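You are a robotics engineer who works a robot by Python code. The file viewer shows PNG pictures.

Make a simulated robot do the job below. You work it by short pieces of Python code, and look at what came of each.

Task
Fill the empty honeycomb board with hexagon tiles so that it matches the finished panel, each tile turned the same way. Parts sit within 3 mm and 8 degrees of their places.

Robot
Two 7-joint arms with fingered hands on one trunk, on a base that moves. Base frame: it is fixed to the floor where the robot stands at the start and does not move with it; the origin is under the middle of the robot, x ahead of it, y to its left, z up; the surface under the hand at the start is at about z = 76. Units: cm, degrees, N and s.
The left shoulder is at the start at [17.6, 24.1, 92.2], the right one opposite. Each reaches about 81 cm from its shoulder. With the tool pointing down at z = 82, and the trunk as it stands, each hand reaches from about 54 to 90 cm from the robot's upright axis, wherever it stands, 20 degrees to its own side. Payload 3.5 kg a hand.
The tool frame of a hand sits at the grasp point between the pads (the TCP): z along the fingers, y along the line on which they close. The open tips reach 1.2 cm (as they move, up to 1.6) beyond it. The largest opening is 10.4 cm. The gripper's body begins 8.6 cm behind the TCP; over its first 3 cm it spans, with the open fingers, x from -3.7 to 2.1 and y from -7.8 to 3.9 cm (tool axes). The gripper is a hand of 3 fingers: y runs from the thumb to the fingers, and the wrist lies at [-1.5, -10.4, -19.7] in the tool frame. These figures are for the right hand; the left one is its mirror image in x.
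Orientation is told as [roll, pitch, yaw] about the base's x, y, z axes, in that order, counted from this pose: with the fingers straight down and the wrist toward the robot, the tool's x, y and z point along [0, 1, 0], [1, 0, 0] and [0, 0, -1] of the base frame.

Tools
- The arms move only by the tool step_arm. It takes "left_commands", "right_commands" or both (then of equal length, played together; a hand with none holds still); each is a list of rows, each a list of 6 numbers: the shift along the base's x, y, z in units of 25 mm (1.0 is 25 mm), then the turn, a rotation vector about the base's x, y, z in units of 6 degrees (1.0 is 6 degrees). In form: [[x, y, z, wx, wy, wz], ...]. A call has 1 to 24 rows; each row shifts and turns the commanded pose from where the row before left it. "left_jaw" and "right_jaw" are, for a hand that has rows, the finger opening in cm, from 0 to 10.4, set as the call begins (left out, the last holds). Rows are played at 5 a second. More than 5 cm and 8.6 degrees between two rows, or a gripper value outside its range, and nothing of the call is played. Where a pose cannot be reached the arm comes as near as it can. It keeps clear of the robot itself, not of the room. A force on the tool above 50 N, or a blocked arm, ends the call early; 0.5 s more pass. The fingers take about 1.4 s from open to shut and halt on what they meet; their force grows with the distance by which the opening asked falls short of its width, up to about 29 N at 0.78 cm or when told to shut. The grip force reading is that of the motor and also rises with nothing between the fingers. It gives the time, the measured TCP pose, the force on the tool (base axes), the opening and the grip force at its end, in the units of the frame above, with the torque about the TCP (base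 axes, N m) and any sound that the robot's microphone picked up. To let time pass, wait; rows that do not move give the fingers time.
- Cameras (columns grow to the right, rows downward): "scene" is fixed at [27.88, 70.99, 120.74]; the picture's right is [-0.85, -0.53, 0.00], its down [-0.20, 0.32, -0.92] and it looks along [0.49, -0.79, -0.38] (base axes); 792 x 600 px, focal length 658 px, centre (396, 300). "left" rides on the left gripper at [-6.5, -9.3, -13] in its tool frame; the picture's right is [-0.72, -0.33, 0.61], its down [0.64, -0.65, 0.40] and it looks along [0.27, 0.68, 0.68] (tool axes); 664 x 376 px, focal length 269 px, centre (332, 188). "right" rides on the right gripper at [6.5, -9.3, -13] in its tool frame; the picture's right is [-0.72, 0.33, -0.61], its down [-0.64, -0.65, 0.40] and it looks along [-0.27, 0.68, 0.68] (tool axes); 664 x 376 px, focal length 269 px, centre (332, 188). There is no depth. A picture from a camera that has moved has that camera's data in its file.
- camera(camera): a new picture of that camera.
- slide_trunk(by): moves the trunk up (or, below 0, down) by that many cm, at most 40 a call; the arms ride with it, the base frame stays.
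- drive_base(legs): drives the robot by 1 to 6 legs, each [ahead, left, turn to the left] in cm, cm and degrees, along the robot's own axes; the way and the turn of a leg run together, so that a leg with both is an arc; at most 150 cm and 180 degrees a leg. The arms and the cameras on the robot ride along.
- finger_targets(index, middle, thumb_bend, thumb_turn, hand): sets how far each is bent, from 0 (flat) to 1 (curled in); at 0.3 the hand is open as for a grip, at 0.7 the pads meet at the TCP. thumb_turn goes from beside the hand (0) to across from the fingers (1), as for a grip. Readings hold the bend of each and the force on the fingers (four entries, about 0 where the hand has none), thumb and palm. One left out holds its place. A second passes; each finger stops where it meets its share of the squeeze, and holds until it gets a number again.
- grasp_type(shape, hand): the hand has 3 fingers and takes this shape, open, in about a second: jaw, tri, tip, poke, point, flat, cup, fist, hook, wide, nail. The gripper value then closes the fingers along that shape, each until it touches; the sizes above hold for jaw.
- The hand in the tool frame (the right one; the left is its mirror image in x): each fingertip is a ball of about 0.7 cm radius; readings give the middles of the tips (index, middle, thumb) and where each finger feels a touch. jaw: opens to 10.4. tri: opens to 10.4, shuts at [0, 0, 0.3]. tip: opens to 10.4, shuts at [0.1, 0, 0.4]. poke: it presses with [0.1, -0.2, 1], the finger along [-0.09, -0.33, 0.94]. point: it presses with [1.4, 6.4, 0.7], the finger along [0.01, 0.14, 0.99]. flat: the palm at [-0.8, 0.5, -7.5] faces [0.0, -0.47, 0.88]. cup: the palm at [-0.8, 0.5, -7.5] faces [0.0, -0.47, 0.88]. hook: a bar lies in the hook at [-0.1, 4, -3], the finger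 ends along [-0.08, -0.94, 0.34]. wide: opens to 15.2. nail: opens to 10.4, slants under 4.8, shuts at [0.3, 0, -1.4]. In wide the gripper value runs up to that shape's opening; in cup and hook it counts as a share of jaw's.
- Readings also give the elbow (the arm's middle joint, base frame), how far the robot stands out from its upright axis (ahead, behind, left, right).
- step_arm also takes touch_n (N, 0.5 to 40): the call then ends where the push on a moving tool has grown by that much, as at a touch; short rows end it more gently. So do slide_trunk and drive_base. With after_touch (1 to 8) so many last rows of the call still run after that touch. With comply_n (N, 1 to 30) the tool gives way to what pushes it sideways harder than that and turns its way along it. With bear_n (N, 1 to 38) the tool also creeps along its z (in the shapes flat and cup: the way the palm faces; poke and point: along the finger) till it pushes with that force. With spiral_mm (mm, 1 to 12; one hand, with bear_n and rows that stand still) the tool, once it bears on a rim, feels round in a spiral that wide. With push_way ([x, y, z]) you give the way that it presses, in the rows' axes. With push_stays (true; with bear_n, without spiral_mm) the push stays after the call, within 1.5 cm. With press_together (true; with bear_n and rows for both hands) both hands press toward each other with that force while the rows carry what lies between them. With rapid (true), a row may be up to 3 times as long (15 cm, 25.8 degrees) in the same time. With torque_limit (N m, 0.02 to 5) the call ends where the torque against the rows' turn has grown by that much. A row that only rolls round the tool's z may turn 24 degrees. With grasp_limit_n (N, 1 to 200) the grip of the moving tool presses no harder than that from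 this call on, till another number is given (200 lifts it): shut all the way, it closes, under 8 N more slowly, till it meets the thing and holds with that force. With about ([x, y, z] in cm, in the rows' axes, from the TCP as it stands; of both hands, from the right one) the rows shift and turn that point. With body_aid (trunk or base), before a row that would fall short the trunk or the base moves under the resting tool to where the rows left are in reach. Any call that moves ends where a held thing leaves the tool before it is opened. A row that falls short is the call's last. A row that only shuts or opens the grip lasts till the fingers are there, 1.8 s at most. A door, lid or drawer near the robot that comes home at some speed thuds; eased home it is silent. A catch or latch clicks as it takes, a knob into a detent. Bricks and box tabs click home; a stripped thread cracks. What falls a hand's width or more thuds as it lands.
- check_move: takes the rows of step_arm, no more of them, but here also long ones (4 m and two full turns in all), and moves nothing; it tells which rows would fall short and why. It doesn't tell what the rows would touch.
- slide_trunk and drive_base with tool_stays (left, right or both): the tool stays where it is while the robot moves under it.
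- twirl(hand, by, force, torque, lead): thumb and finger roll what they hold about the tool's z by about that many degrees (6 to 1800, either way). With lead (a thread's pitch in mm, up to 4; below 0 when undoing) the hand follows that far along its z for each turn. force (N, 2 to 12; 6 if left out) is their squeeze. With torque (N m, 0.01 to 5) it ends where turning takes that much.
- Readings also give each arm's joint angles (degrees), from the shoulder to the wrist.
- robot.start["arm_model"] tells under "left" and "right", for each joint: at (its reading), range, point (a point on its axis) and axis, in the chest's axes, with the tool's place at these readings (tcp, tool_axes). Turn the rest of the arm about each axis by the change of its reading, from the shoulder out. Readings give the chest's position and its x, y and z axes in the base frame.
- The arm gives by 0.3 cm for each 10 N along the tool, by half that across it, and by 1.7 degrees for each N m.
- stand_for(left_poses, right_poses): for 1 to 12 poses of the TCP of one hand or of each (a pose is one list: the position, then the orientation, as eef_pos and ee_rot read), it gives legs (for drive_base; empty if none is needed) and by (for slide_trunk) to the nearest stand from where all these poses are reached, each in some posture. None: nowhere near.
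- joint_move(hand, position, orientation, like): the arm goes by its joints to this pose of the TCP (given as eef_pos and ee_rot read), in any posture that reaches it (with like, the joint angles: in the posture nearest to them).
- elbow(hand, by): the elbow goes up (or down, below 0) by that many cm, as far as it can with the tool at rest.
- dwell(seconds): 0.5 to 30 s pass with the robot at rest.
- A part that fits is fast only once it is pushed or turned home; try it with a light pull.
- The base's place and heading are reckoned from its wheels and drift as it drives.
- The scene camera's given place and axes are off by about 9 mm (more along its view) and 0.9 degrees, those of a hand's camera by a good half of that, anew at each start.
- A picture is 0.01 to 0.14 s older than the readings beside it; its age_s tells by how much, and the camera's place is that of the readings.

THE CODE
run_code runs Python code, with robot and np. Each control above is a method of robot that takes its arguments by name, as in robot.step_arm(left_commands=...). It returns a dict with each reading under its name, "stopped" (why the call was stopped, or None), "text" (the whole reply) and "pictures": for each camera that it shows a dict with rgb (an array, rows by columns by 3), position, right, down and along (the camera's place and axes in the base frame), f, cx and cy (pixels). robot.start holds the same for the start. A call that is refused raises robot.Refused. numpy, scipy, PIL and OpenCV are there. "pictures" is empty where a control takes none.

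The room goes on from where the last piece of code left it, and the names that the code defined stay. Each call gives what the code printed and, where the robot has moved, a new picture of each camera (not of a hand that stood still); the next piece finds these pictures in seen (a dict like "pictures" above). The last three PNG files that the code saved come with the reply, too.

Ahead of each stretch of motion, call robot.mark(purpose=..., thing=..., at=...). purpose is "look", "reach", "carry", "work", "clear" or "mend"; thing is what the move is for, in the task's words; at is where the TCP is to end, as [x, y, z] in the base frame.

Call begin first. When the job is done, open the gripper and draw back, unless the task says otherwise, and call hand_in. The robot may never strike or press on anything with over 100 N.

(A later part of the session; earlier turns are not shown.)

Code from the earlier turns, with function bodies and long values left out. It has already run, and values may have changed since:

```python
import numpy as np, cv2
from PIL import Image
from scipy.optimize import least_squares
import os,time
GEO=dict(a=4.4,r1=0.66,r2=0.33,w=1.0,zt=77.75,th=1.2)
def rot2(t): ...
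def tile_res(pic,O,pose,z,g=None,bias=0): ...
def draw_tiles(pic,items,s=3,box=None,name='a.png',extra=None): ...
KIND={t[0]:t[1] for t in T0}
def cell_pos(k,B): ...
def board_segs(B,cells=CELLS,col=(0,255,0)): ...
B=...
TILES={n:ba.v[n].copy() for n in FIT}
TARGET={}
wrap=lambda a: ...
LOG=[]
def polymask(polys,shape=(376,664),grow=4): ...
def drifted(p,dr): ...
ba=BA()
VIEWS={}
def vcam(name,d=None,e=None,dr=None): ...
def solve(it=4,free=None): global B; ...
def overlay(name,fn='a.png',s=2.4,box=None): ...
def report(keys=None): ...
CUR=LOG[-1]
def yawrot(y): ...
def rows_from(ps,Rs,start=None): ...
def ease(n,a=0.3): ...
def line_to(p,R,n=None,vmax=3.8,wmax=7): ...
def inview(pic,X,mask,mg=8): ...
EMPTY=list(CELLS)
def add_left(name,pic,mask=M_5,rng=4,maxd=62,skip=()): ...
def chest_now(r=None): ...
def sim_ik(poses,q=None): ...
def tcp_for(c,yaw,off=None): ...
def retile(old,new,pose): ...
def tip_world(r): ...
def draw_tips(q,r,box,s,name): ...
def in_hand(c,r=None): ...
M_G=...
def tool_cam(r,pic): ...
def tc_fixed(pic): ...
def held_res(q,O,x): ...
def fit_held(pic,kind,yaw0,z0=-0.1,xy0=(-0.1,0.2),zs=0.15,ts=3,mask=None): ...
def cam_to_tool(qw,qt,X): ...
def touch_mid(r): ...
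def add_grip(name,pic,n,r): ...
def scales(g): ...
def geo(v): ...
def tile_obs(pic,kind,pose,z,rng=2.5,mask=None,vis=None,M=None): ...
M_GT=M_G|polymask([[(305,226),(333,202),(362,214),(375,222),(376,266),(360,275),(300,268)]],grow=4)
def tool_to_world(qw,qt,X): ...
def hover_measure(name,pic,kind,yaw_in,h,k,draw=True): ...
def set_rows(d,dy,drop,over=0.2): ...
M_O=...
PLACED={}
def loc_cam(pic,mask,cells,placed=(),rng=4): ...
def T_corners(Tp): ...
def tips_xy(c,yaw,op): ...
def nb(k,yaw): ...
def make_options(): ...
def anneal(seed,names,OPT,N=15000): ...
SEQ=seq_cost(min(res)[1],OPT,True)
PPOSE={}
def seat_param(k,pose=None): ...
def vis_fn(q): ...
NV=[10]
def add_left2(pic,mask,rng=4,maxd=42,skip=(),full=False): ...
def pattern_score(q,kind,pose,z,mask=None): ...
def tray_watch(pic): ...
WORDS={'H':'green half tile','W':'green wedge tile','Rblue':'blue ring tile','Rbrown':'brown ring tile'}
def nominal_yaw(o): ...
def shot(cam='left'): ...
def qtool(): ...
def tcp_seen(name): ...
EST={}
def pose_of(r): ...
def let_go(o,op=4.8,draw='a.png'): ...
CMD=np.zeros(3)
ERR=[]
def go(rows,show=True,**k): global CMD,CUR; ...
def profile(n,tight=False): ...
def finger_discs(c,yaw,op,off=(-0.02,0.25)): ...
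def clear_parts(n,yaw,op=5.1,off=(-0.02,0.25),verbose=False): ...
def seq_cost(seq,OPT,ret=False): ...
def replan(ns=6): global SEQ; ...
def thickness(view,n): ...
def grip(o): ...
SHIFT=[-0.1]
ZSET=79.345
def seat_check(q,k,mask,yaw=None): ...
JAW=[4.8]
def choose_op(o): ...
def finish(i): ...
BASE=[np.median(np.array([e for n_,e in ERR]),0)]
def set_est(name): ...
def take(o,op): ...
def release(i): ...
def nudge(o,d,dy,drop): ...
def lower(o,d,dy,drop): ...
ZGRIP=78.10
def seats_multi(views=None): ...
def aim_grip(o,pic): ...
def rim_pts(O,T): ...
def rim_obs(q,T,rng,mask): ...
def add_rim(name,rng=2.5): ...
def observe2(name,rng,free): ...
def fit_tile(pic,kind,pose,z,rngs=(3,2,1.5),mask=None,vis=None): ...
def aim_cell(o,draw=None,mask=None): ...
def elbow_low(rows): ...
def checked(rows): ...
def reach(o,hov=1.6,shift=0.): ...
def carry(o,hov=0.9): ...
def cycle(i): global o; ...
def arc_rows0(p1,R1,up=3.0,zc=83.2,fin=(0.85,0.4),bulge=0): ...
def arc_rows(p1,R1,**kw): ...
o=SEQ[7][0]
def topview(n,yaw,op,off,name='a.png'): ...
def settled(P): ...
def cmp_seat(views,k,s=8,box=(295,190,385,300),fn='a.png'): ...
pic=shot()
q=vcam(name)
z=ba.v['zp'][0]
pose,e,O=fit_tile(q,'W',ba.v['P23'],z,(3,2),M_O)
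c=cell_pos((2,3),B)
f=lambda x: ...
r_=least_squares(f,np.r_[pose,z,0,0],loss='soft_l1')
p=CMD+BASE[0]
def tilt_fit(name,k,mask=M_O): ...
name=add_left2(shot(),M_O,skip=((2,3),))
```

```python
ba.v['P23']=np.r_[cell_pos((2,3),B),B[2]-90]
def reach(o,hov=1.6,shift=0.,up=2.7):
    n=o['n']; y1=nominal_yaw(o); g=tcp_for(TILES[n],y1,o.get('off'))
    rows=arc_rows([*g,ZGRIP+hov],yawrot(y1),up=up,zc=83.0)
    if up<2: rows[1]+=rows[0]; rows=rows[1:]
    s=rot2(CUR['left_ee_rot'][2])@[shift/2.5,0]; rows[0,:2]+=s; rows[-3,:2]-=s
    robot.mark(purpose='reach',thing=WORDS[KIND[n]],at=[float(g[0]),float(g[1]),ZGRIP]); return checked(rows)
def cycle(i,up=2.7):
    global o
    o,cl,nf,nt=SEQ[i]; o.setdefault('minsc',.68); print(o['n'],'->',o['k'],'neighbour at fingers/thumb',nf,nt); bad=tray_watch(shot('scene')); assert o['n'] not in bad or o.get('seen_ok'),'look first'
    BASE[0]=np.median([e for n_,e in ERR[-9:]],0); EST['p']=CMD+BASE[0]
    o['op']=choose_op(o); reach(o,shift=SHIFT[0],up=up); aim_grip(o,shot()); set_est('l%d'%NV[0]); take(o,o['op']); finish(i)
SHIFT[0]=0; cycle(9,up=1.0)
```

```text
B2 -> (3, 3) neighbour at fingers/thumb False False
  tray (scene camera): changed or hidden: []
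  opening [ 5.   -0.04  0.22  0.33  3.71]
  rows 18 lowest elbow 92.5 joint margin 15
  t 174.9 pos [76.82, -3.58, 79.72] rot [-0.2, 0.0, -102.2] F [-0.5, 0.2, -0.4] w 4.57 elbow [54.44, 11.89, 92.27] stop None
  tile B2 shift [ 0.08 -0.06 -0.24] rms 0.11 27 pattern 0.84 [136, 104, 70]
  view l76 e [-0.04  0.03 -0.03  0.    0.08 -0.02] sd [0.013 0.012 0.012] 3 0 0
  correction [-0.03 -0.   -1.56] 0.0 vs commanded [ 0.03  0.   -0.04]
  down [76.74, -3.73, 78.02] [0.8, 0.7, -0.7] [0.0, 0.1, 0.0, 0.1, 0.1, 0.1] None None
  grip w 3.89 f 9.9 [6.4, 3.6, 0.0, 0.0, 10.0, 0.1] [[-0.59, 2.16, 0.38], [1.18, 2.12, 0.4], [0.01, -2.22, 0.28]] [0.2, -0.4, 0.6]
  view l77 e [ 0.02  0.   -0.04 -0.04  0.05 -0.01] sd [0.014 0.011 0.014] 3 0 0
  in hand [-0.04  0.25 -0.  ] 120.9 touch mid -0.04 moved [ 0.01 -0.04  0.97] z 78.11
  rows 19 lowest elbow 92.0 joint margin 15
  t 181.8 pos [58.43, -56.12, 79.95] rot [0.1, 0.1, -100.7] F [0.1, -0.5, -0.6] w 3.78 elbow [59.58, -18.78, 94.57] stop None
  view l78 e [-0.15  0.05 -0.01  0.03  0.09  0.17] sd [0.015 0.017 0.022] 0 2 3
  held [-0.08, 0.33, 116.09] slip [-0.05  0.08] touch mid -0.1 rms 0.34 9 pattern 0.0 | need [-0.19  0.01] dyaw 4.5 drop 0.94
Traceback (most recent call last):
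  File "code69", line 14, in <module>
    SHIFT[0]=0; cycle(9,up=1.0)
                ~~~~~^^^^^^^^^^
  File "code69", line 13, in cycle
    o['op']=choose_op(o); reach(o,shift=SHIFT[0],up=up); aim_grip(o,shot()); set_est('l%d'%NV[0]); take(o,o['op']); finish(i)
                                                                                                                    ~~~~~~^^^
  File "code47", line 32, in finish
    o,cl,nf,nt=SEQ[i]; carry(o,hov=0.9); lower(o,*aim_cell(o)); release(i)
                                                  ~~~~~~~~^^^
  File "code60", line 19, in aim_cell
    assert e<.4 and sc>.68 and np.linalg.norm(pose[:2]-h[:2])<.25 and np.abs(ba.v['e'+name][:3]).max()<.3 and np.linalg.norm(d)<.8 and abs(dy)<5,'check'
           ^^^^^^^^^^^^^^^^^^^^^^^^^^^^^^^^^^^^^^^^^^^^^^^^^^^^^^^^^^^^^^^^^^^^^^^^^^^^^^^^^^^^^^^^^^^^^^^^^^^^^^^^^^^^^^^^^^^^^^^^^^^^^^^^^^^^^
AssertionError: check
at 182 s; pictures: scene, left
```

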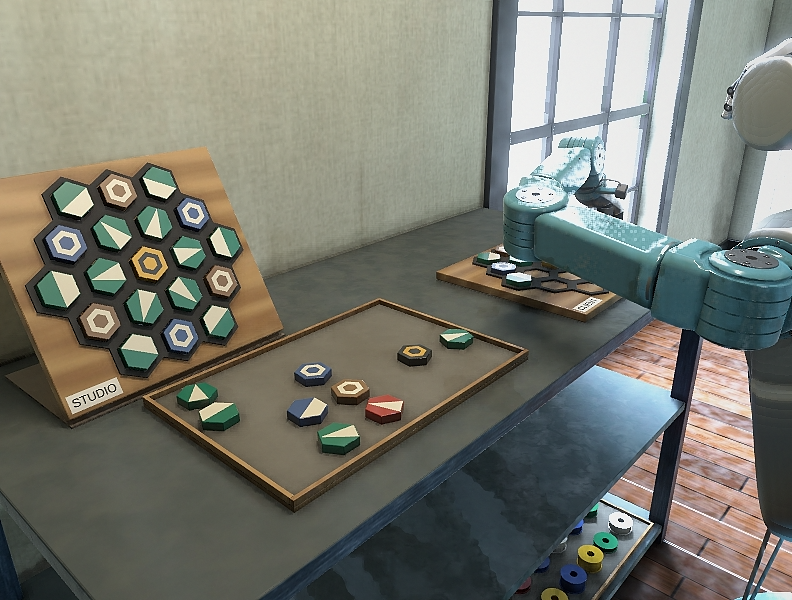

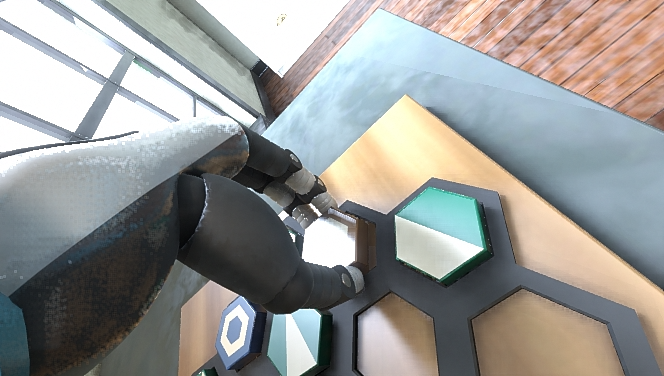

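```python
ims=[]; h=o['h']
for v in ('l77','l78'):
    p_=VIEWS[v]['pic']; q=dict(tc_fixed(p_)); q['rgb']=(255*(p_['rgb']/255.)**(0.65 if v=='l77' else 1.0)).astype(np.uint8)
    draw_tiles(q,[('Rbrown',np.r_[h[:2],o['yin']],h[2])],8,(290,190,385,300),'t.png'); ims.append(np.array(Image.open('t.png')))
os.remove('t.png'); Image.fromarray(np.hstack(ims)).save('a.png')
print(LOG[-2]['left_touch'],LOG[-2]['left_fingertips']); print(CUR['left_touch'],CUR['left_fingertips'])
overlay2=lambda name,fn: draw_tiles(vcam(name),[(KIND[PPOSE[c]],ba.v[PPOSE[c]],ba.v['zp'][0]) for c in VIEWS[name]['placed']],3,(170,130,664,376),fn,board_segs(B,EMPTY))
overlay2('l78','b.png')
```

```text
[[-0.59, 2.16, 0.38], [1.18, 2.12, 0.4], [0.01, -2.22, 0.28]] [[-0.61, 2.6, 0.39], [1.11, 2.69, 0.41], [0.05, -2.85, 0.28]]
[[-0.66, 2.09, 0.4], [1.11, 2.16, 0.37], [0.0, -2.33, 0.3]] [[-0.61, 2.6, 0.39], [1.11, 2.69, 0.41], [0.05, -2.85, 0.28]]
at 182 s; pictures: a.png, b.png
```

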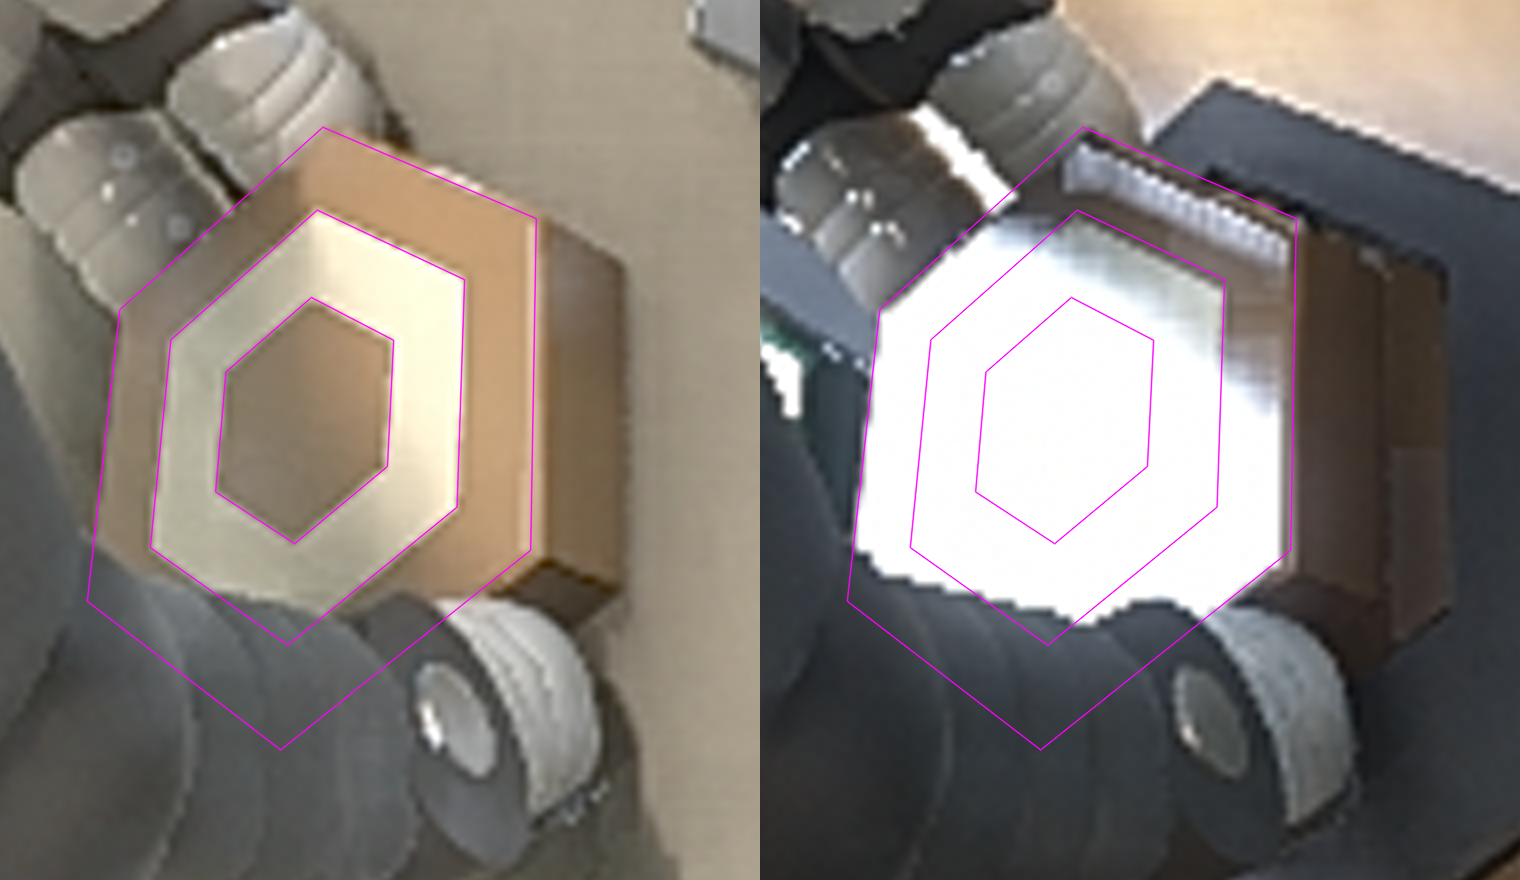

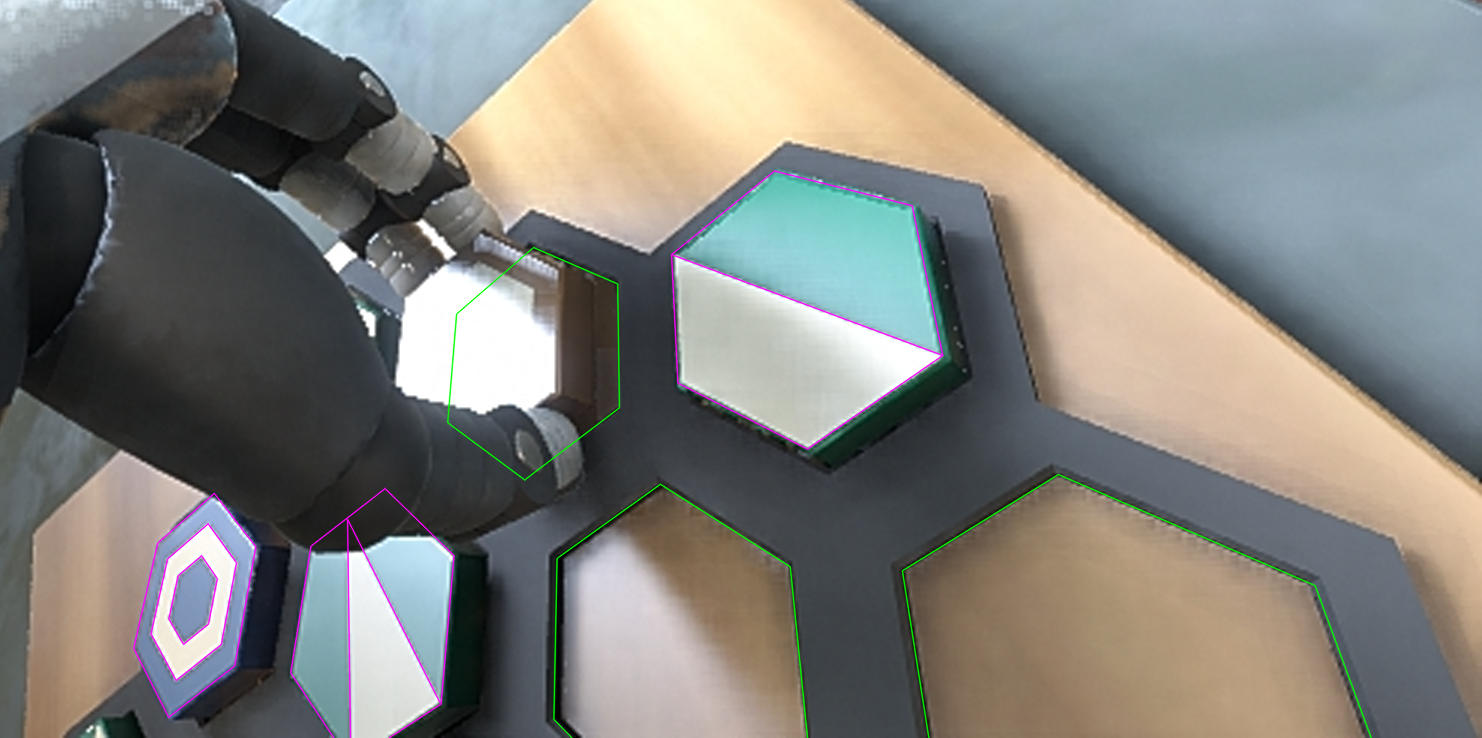

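```python
def aim_cell(o,draw=None,mask=None):
    k=o['k']; kind=KIND[o['n']]; pic=shot(); name=add_left2(pic,M_GT,skip=(k,)); set_est(name); qw,qt=vcam(name),qtool()
    h=cam_to_tool(vcam(o['gview']),qt,[*TILES[o['gname']][:2],GEO['zt']])+[0,0,o.get('dz',0)]
    if o.get('glare'): pose,e,n,sc=np.r_[h[:2]-[.015,0],o['yin']],0,0,1
    else:
        pose,e,x,sd,_,n=fit_held(pic,kind,o['yin'],h[2],h[:2]); sc,col=pattern_score(tc_fixed(pic),kind,pose,h[2],M_G)
    W=tool_to_world(qw,qt,[pose[0],pose[1],h[2]]); ywt=tcp_seen(name)[1]+pose[2]
    dy=B[2]+TARGET[k][1]-ywt; dy=(dy+30)%60-30 if kind[0]=='R' else float(wrap(dy)); d=cell_pos(k,B)-W[:2]; drop=W[2]-(B[3]-B[6]+1.2)
    T=CUR.get('left_touch'); tm=touch_mid(CUR) if T and all(t is not None for t in T) else np.nan
    print('  held',np.round(pose,2).tolist(),'slip',np.round(pose[:2]-h[:2],2),'touch mid',round(tm,2),'rms',round(e,2),n,'pattern',round(sc,2),'| need',np.round(d,2),'dyaw',round(dy,1),'drop',round(drop,2))
    if draw:
        draw_tiles(qw,[(kind,np.r_[W[:2],ywt],W[2])],8,(290,190,390,300),draw,board_segs(B,[k]))
    assert e<.4 and sc>.68 and np.linalg.norm(pose[:2]-h[:2])<.25 and np.abs(ba.v['e'+name][:3]).max()<.3 and np.linalg.norm(d)<.8 and abs(dy)<5,'check'
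    return d,dy,drop
def lower(o,d,dy,drop,judge=True):
    P,yw,U=tcp_seen('l%d'%NV[0]); Ps=settled(P); d=d+(P-Ps)[:2]; drop=drop-(P-Ps)[2]
    dz=min(Ps[2]-ZSET+(0.07 if o['h'][2]>-.06 else 0.04 if o['h'][2]>-.15 else 0),drop-0.09); lev=-np.degrees(np.cross([0,0,1],U))*.4; dy*=.65
    fr=[.12,.33,.3,.17,.08]; rows=[[0,0,-dz*f/2.5,0,0,0] for f in fr]; rows[0][:2]=d/2.5; rows[0][3:]=[lev[0]/6,lev[1]/6,dy/6]
    r=go(rows,touch_n=6,show=False); print('  lowered',r['left_eef_pos'],r['left_force'],r['left_finger forces'],r.get('left_touch'),r['stopped'])
    d,dy,drop=aim_cell(o,None if judge else 'a.png'); assert not r['stopped'] and drop<.5 and np.linalg.norm(d)<.22,'not in the opening'
    inside=drop<0.27 and np.linalg.norm(d)<0.15 and abs(dy)<2.6; centred=drop<0.40 and np.linalg.norm(d)<0.065 and abs(dy)<1.6
    if judge and not(inside or centred): nudge(o,d,dy,drop)
    return d,dy,drop
o['glare']=True; d,dy,drop=lower(o,*aim_cell(o),judge=False)
```

```text
view l79 e [-0.15  0.05 -0.    0.04  0.09  0.17] sd [0.015 0.017 0.021] 0 2 3
  held [-0.05, 0.25, 120.89] slip [-0.02  0.  ] touch mid -0.1 rms 0 0 pattern 1 | need [-0.1   0.02] dyaw -0.3 drop 0.95
  lowered [58.45, -56.03, 79.44] [0.7, 0.6, 1.8] [7.1, 4.3, 0.1, 0.1, 10.4, 0.1] [[-0.69, 2.19, 0.46], [1.15, 2.27, 0.47], [0.0, -2.32, 0.46]] None
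  view l80 e [-0.04 -0.07  0.02 -0.03 -0.02 -0.02] sd [0.013 0.016 0.012] 0 2 3
  held [-0.05, 0.25, 120.89] slip [-0.02  0.  ] touch mid -0.04 rms 0 0 pattern 1 | need [ 0.04 -0.05] dyaw -0.2 drop 0.39
at 183 s; pictures: scene, left, a.png
```

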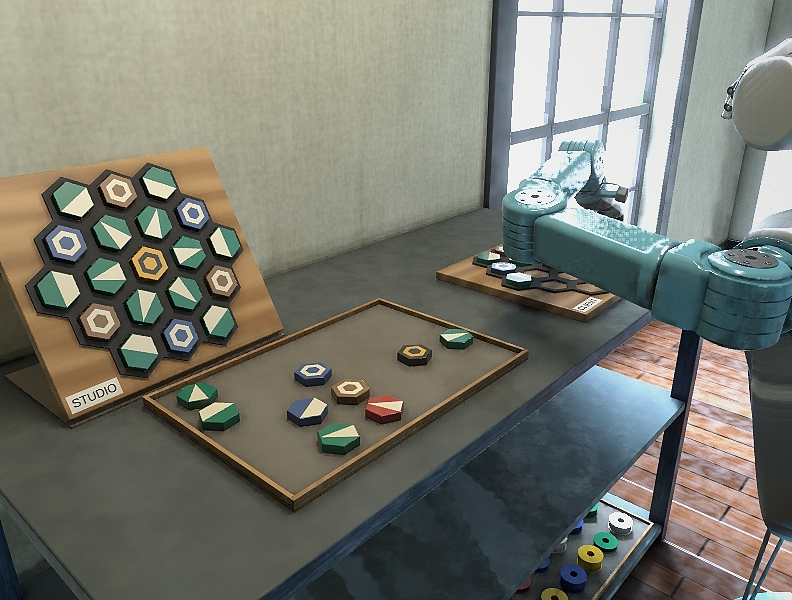

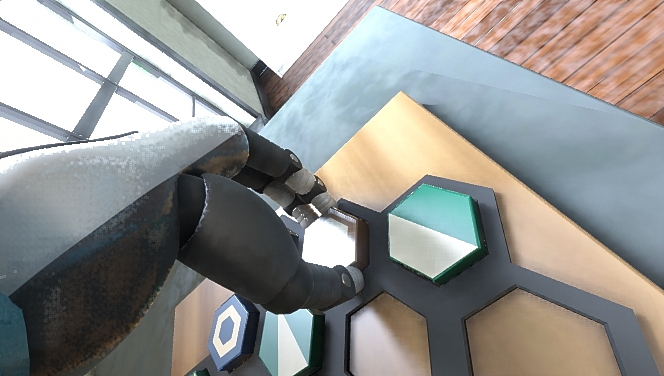

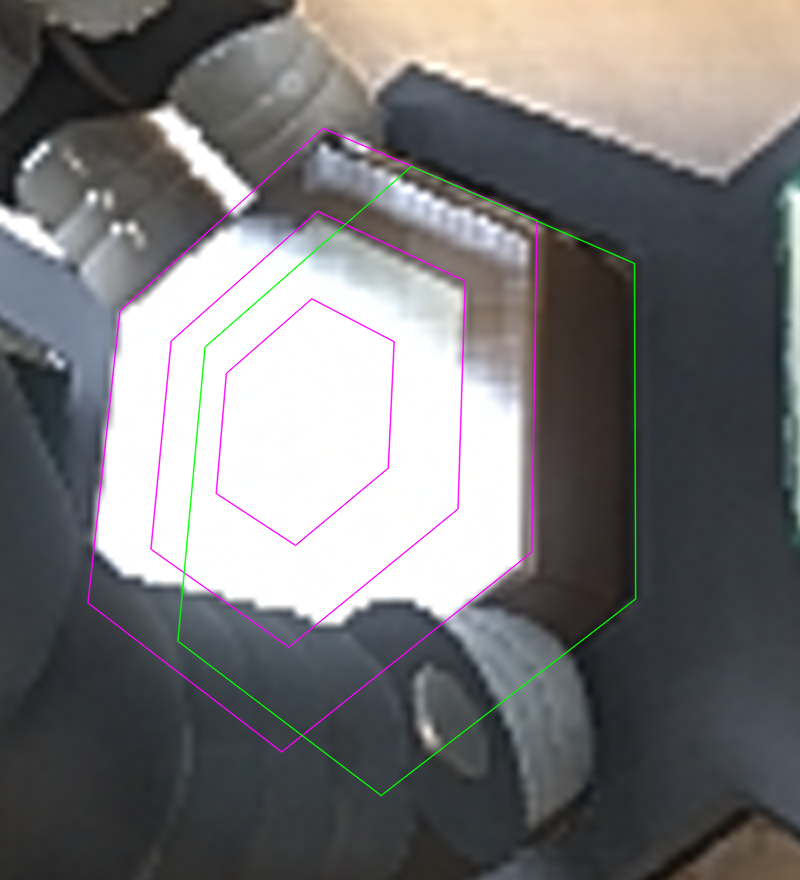

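```python
def let_go(o,op=4.8,draw='a.png'):
    k=o['k']; robot.mark(purpose='clear',thing=WORDS[KIND[o['n']]],at=CUR['left_eef_pos'])
    r=go([[0,0,0,0,0,0]],left_jaw=op,show=False); print('  open',r['left_grip_width'],r['left_finger forces'],r['left_force'],r.get('left_touch'))
    pic=shot(); name=add_left2(pic,M_GT,skip=(k,)); set_est(name); q=vcam(name)
    if not o.get('glare'): tilt_fit(name,k)
    EMPTY.remove(k); PLACED[k]=o['n']; seat_param(k); o['done']=True
    cmp_seat([name],k,8,(285,185,395,305))
release(9)
```

```text
open 5.04 [0.0, 0.1, 0.0, 0.1, 2.5, 0.0] [0.1, -1.6, 2.2] [None, None, [-0.4, -3.83, 1.18]]
  view l81 e [0.04 0.03 0.07 0.05 0.04 0.02] sd [0.014 0.016 0.012] 0 2 3
  track [[-0.0, -0.03, -0.15], [0.11, -0.01, 0.04], [0.11, -0.01, 0.04], [0.02, 0.04, 0.11], [0.01, -0.03, 0.07]]
at 184 s; pictures: scene, left, a.png
```

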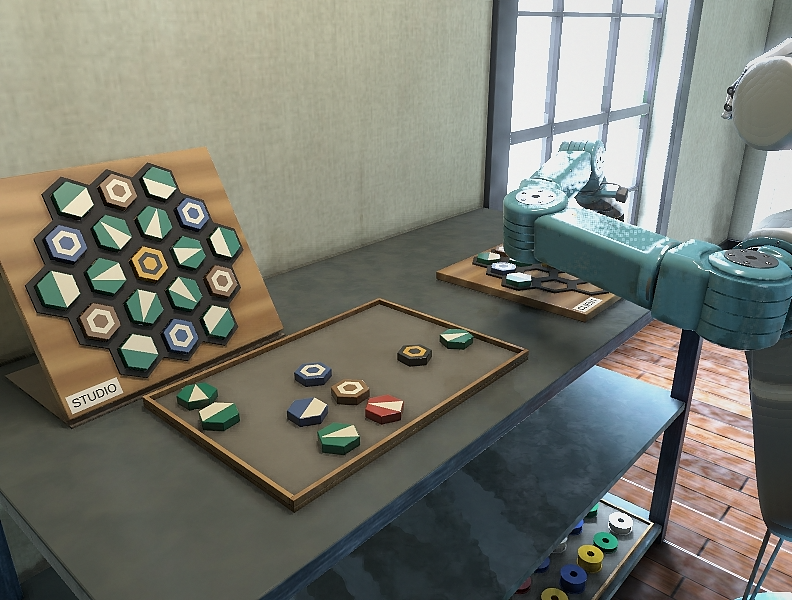

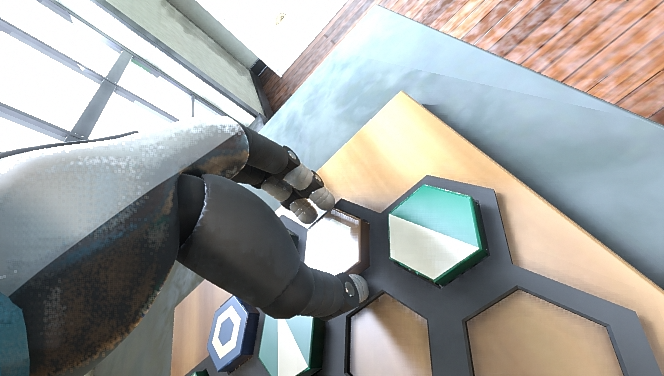

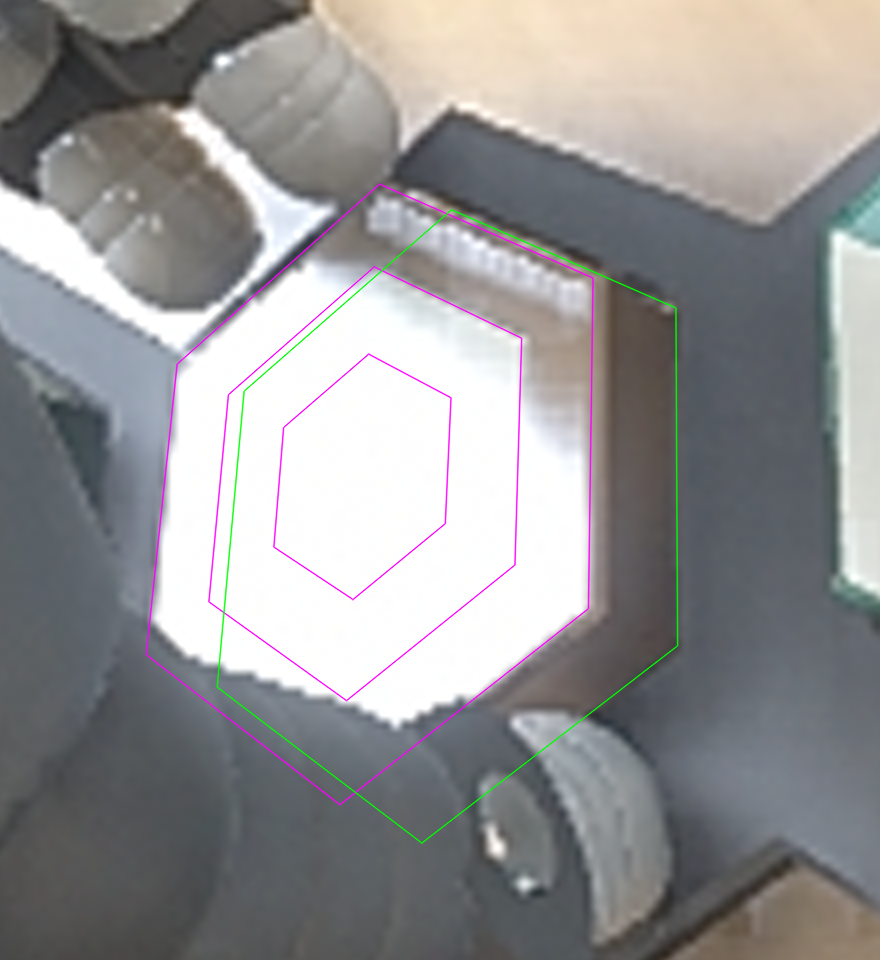

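```python
def take(o,op):
    name='l%d'%NV[0]; n=o['n']; P,yw,U=tcp_seen(name); P=settled(P); y1=nominal_yaw(o)
    d=np.r_[tcp_for(TILES[n],y1,o.get('off')),ZGRIP]-P; dy=float(wrap(y1-yw))*.7; lev=-np.degrees(np.cross([0,0,1],U))*.4
    fr=[.15,.27,.28,.2,.1]; rows=[[0,0,d[2]*f/2.5,0,0,0] for f in fr]; rows[0][:2]=d[:2]/2.5; rows[0][3:]=[lev[0]/6,lev[1]/6,dy/6]
    r=go(rows,touch_n=5,show=False,**({} if op==JAW[0] else dict(left_jaw=op))); print('  down',r['left_eef_pos'],r['left_force'],r['left_finger forces'],r.get('left_touch'),r['stopped']); assert not r['stopped'] and max(r['left_finger forces'])<2.5
    name=add_left2(shot(),M_O); z=tcp_seen(name)[0][2]-GEO['zt']; print('  height over tile top',round(z,2))
    if not .05<z<.28: go([[0,0,(.17-z)/2.5,0,0,0]],show=False)
    grip(o)
ZGRIP=78.125; cycle(10)
```

```text
U2 -> (4, 1) neighbour at fingers/thumb False False
  tray (scene camera): changed or hidden: []
  opening [ 5.12 -0.04  0.22  0.39  1.41]
  rows 22 lowest elbow 93.4 joint margin 32
  t 189.0 pos [79.25, 9.41, 79.73] rot [-0.2, 0.0, -47.2] F [0.1, 0.6, -0.2] w 4.88 elbow [46.21, 18.41, 92.85] stop None
  tile U2 shift [-0.14  0.1   0.72] rms 0.18 28 pattern 1.0 [90, 105, 130]
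  view l82 e [ 0.02 -0.07  0.13 -0.01 -0.04 -0.04] sd [0.008 0.009 0.01 ] 3 0 0
  correction [-0.   -0.01 -1.56] 0.6 vs commanded [ 0.    0.01 -0.04]
  down [79.42, 9.3, 78.12] [0.0, 0.2, 0.1] [0.1, 0.2, 0.0, 0.0, 0.1, 0.1] None None
  view l83 e [-0.02  0.01 -0.    0.02  0.01  0.11] sd [0.007 0.01  0.01 ] 3 0 0
  height over tile top 0.2
  grip w 3.81 f 10.0 [5.8, 3.6, 0.0, 0.0, 9.3, 0.0] [[-0.63, 2.19, 0.43], [1.08, 2.17, 0.44], [-0.02, -2.19, 0.26]] [-0.9, 0.8, 0.0]
  view l84 e [-0.03  0.01  0.    0.02 -0.    0.1 ] sd [0.007 0.01  0.011] 3 0 0
  in hand [-0.01  0.19 -0.21] 61.3 touch mid -0.01 moved [ 0.02 -0.04  1.15] z 78.14
  rows 20 lowest elbow 93.1 joint margin 13
  t 196.1 pos [54.97, -46.23, 80.14] rot [-0.1, 0.0, -41.1] F [0.0, -0.4, -0.6] w 3.8 elbow [61.12, -13.91, 93.96] stop None
  view l85 e [-0.    0.01 -0.07  0.02  0.13  0.12] sd [0.013 0.021 0.017] 0 3 6
  held [-0.02, 0.25, 58.64] slip [-0.01  0.05] touch mid -0.03 rms 0.19 26 pattern 0.98 | need [-0.04 -0.04] dyaw 2.5 drop 0.84
  lowered [54.95, -46.26, 79.44] [-0.1, 0.2, -0.9] [6.0, 3.4, 0.0, 0.0, 9.0, 0.0] [[-0.65, 2.17, 0.48], [1.15, 2.21, 0.4], [0.0, -2.17, 0.36]] None
  view l86 e [-0.02  0.05  0.12  0.08  0.03  0.12] sd [0.011 0.019 0.016] 0 2 6
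  held [-0.04, 0.22, 60.64] slip [-0.02  0.03] touch mid 0.01 rms 0.15 26 pattern 0.97 | need [0.05 0.02] dyaw -1.3 drop 0.21
  open 4.7 [0.0, 0.1, 0.0, 0.0, 0.0, 0.0] [-0.3, 0.1, -0.1] None
  view l87 e [-0.    0.06  0.11  0.08  0.03  0.11] sd [0.011 0.019 0.016] 0 2 6
   (4, 1) flat fit [-0.03 -0.04  1.64] rms 0.15 | x,y,yaw,z,tilts [-0.06 -0.03  1.65  0.04 -0.2   0.42] +- [0.06 0.51 0.46]
  track [[0.0, 0.01, -0.04], [0.02, 0.0, 0.03], [-0.01, 0.01, -0.06], [-0.02, -0.01, 0.03], [-0.01, -0.0, 0.03]]
at 199 s; pictures: scene, left, a.png
```

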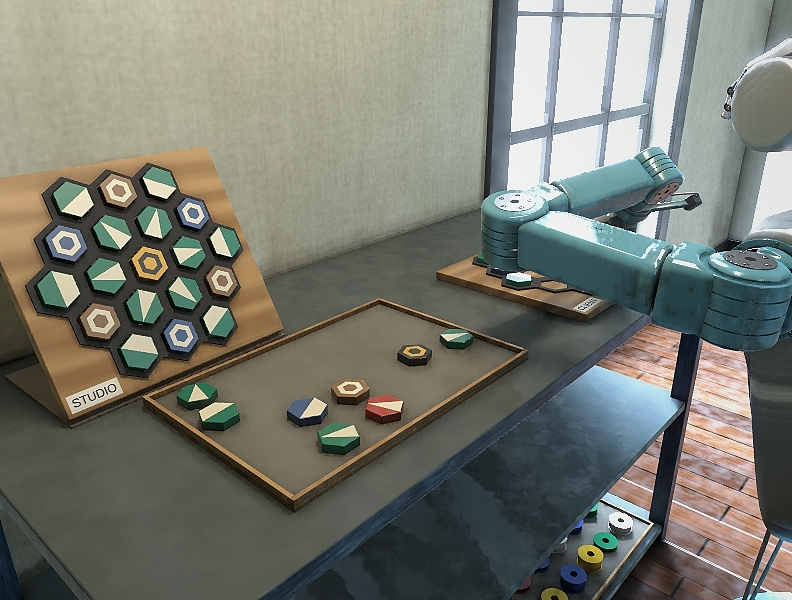

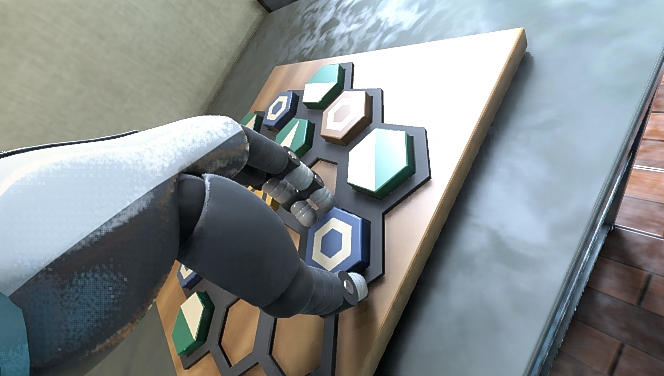

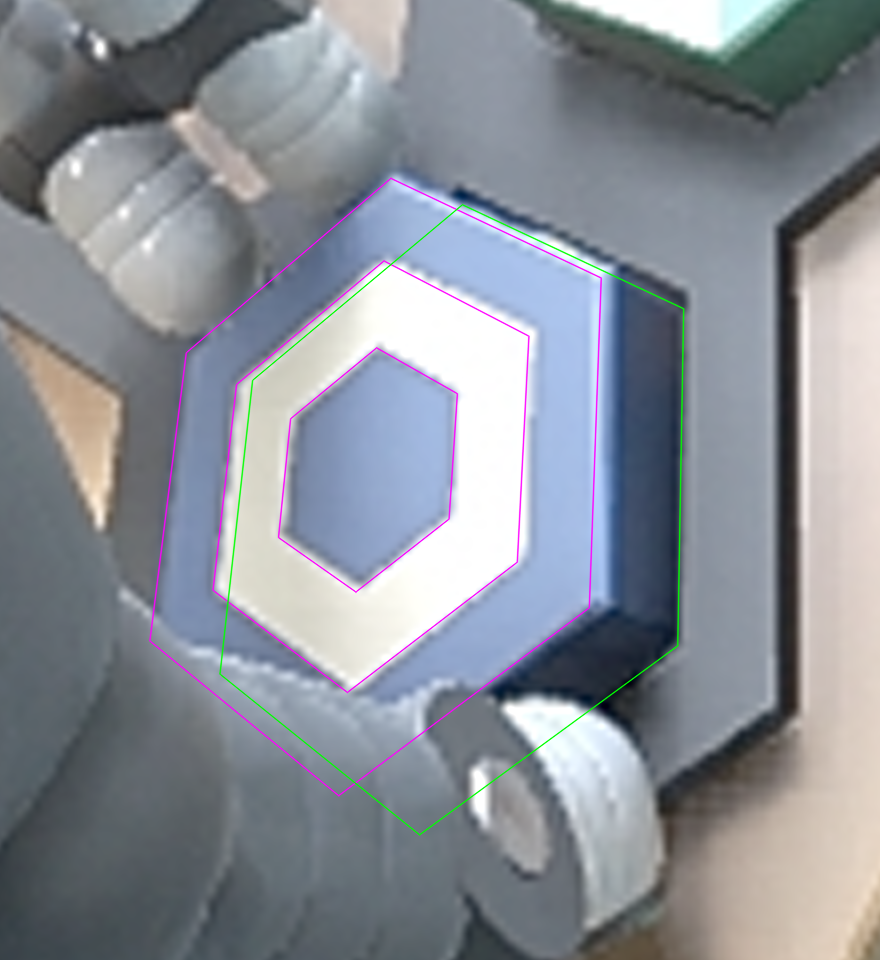

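```python
print(solve(2)); cycle(11)
```

```text
(9988, np.float64(0.09992497457617126))
W1 -> (3, 2) neighbour at fingers/thumb True False
  tray (scene camera): changed or hidden: []
  opening [ 5.12 -0.04  0.22  0.39  0.39]
  rows 23 lowest elbow 93.0 joint margin 13
  t 203.5 pos [88.73, 21.38, 79.65] rot [0.0, 0.1, 21.9] F [-0.3, -0.2, 0.6] w 4.69 elbow [51.7, 14.2, 93.21] stop None
  tile W1 shift [-0.04 -0.07  0.32] rms 0.1 12 pattern 1.0 [61, 103, 80]
  view l88 e [ 0.05  0.    0.06  0.02 -0.01 -0.03] sd [0.023 0.025 0.021] 2 0 0
  correction [-0.01  0.06 -1.52] 0.4 vs commanded [ 0.02 -0.06 -0.08]
  down [88.73, 21.52, 78.14] [0.7, -0.4, 0.8] [0.0, 0.0, 0.1, 0.1, 0.0, 0.0] None None
  view l89 e [ 0.    0.03 -0.02  0.02 -0.    0.02] sd [0.021 0.023 0.019] 2 0 0
  height over tile top 0.06
  grip w 3.9 f 9.7 [6.1, 3.3, 0.0, 0.1, 9.2, 0.0] [[-0.56, 2.21, 0.41], [1.1, 2.25, 0.44], [0.03, -2.25, 0.3]] [0.5, 0.6, 0.1]
  view l90 e [-0.01  0.01 -0.01  0.02  0.02 -0.01] sd [0.021 0.026 0.02 ] 2 0 0
  in hand [ 0.08  0.22 -0.08] -60.2 touch mid -0.01 moved [ 0.11 -0.01 -0.1 ] z 78.15
  rows 24 lowest elbow 92.9 joint margin 29
  t 211.3 pos [59.74, -49.84, 79.92] rot [0.2, -0.1, -99.8] F [-0.1, -0.3, -0.2] w 3.78 elbow [61.19, -12.67, 92.12] stop None
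  view l91 e [-0.12  0.02  0.04 -0.08 -0.    0.09] sd [0.012 0.014 0.012] 0 2 5
  held [0.05, 0.36, -66.78] slip [-0.03  0.13] touch mid 0.01 rms 0.13 6 pattern 0.0 | need [-0.15 -0.04] dyaw 6.6 drop 0.79
Traceback (most recent call last):
  File "code74", line 2, in <module>
    print(solve(2)); cycle(11)
                     ~~~~~^^^^
  File "code69", line 13, in cycle
    o['op']=choose_op(o); reach(o,shift=SHIFT[0],up=up); aim_grip(o,shot()); set_est('l%d'%NV[0]); take(o,o['op']); finish(i)
                                                                                                                    ~~~~~~^^^
  File "code47", line 32, in finish
    o,cl,nf,nt=SEQ[i]; carry(o,hov=0.9); lower(o,*aim_cell(o)); release(i)
                                                  ~~~~~~~~^^^
  File "code71", line 14, in aim_cell
    assert e<.4 and sc>.68 and np.linalg.norm(pose[:2]-h[:2])<.25 and np.abs(ba.v['e'+name][:3]).max()<.3 and np.linalg.norm(d)<.8 and abs(dy)<5,'check'
           ^^^^^^^^^^^^^^^^^^^^^^^^^^^^^^^^^^^^^^^^^^^^^^^^^^^^^^^^^^^^^^^^^^^^^^^^^^^^^^^^^^^^^^^^^^^^^^^^^^^^^^^^^^^^^^^^^^^^^^^^^^^^^^^^^^^^^
AssertionError: check
at 211 s; pictures: scene, left
```

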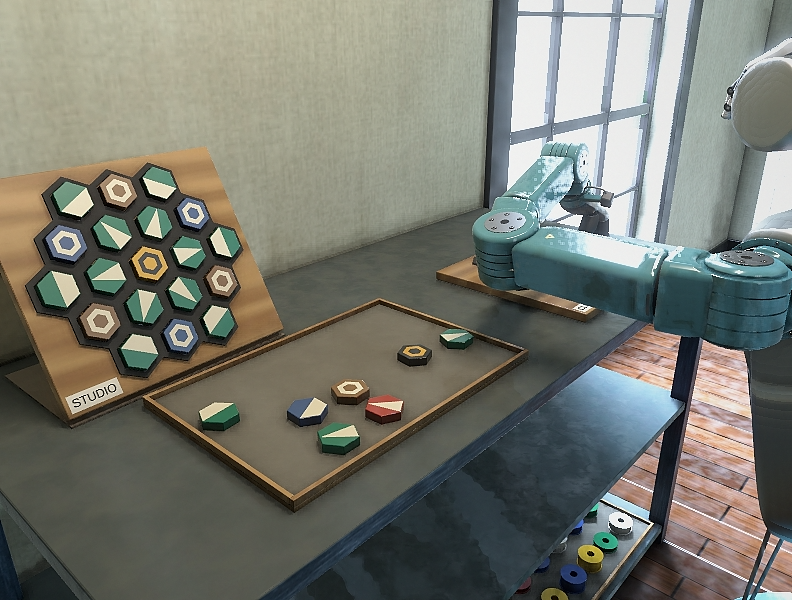

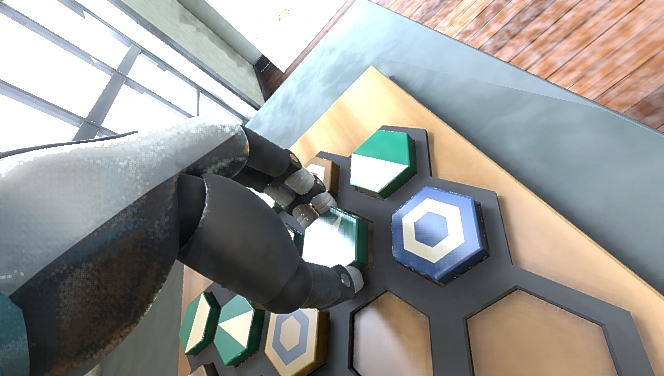

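```python
def cmp_held(o):
    ims=[]; h=o['h']
    for v in (o['gview'],'l%d'%NV[0]):
        p_=VIEWS[v]['pic']; q=dict(tc_fixed(p_)); q['rgb']=(255*(p_['rgb']/255.)**0.8).astype(np.uint8)
        draw_tiles(q,[(KIND[o['n']],np.r_[h[:2],o['yin']],h[2])],8,(290,190,385,300),'t.png'); ims.append(np.array(Image.open('t.png')))
    os.remove('t.png'); Image.fromarray(np.hstack(ims)).save('a.png')
    print(LOG[-2]['left_touch'],LOG[-2]['left_fingertips']); print(CUR['left_touch'],CUR['left_fingertips'])
cmp_held(o)
```

```text
[[-0.56, 2.21, 0.41], [1.1, 2.25, 0.44], [0.03, -2.25, 0.3]] [[-0.59, 2.69, 0.39], [1.09, 2.8, 0.39], [-0.04, -2.72, 0.26]]
[[-0.55, 2.25, 0.39], [1.09, 2.17, 0.44], [0.18, -2.18, 0.28]] [[-0.56, 2.7, 0.43], [1.07, 2.68, 0.43], [0.11, -2.8, 0.31]]
at 211 s; pictures: a.png
```

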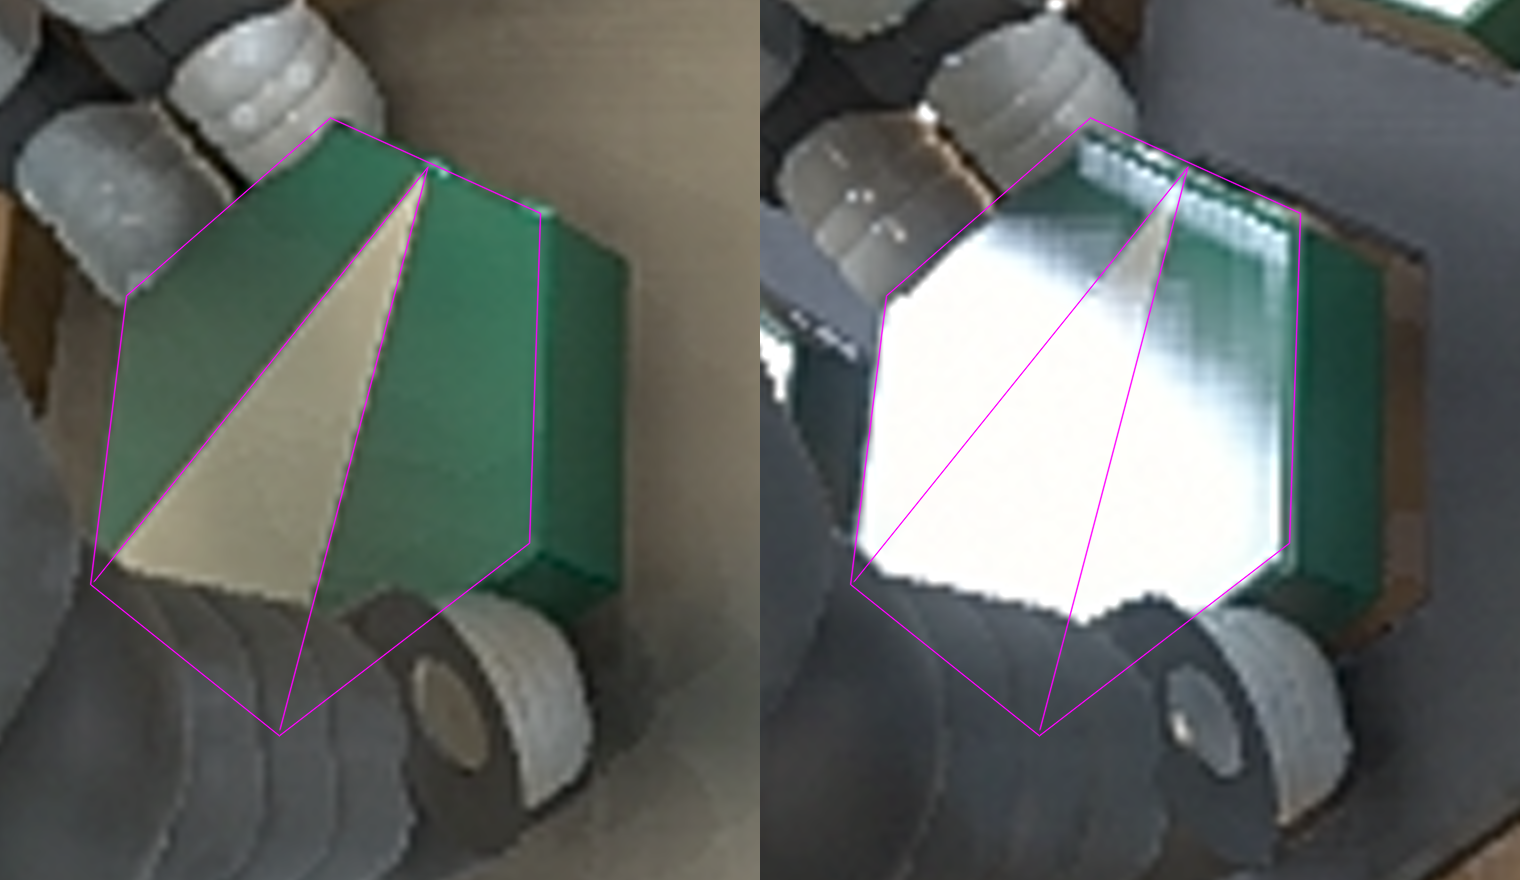

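```python
def aim_cell(o,draw=None,mask=None):
    k=o['k']; kind=KIND[o['n']]; pic=shot(); name=add_left2(pic,M_GT,skip=(k,)); set_est(name); qw,qt=vcam(name),qtool()
    h=cam_to_tool(vcam(o['gview']),qt,[*TILES[o['gname']][:2],GEO['zt']])+[0,0,o.get('dz',0)]
    if o.get('glare'): pose,e,n,sc=np.r_[h[:2]+o.get('slip',[-.015,0]),o['yin']],0,0,1
    else:
        pose,e,x,sd,_,n=fit_held(pic,kind,o['yin'],h[2],h[:2]); sc,col=pattern_score(tc_fixed(pic),kind,pose,h[2],M_G)
        if kind[0]=='R': pose[2]=.5*pose[2]+.5*(round(pose[2]/60)*60+.4)
    W=tool_to_world(qw,qt,[pose[0],pose[1],h[2]]); ywt=tcp_seen(name)[1]+pose[2]
    dy=B[2]+TARGET[k][1]-ywt; dy=(dy+30)%60-30 if kind[0]=='R' else float(wrap(dy)); d=cell_pos(k,B)-W[:2]; drop=W[2]-(B[3]-B[6]+1.2)
    T=CUR.get('left_touch'); tm=touch_mid(CUR) if T and all(t is not None for t in T) else np.nan
    print('  held',np.round(pose,2).tolist(),'slip',np.round(pose[:2]-h[:2],2),'touch mid',round(tm,2),'rms',round(e,2),n,'pattern',round(sc,2),'| need',np.round(d,2),'dyaw',round(dy,1),'drop',round(drop,2))
    if draw:
        draw_tiles(qw,[(kind,np.r_[W[:2],ywt],W[2])],8,(290,190,390,300),draw,board_segs(B,[k]))
    assert e<.4 and sc>.68 and np.linalg.norm(pose[:2]-h[:2])<.25 and np.abs(ba.v['e'+name][:3]).max()<.3 and np.linalg.norm(d)<.8 and abs(dy)<5,'check'
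    return d,dy,drop
o['glare']=True; o['slip']=[-.06,.02]; d,dy,drop=lower(o,*aim_cell(o),judge=False)
```

```text
view l92 e [-0.12  0.02  0.04 -0.07 -0.01  0.09] sd [0.011 0.013 0.01 ] 0 2 5
  held [0.02, 0.24, -60.19] slip [-0.06  0.02] touch mid 0.01 rms 0 0 pattern 1 | need [-0.04 -0.09] dyaw 0.1 drop 0.79
  lowered [59.73, -49.91, 79.38] [-0.1, 0.4, 2.0] [5.9, 3.6, 0.0, 0.0, 12.2, 0.0] [[-0.64, 2.22, 0.48], [1.2, 2.2, 0.45], [0.03, -2.32, 0.52]] None
  view l93 e [-0.01 -0.05 -0.01 -0.07  0.   -0.01] sd [0.01  0.012 0.009] 0 2 5
  held [0.02, 0.24, -60.19] slip [-0.06  0.02] touch mid -0.05 rms 0 0 pattern 1 | need [0.   0.04] dyaw 0.0 drop 0.32
at 212 s; pictures: scene, left, a.png
```

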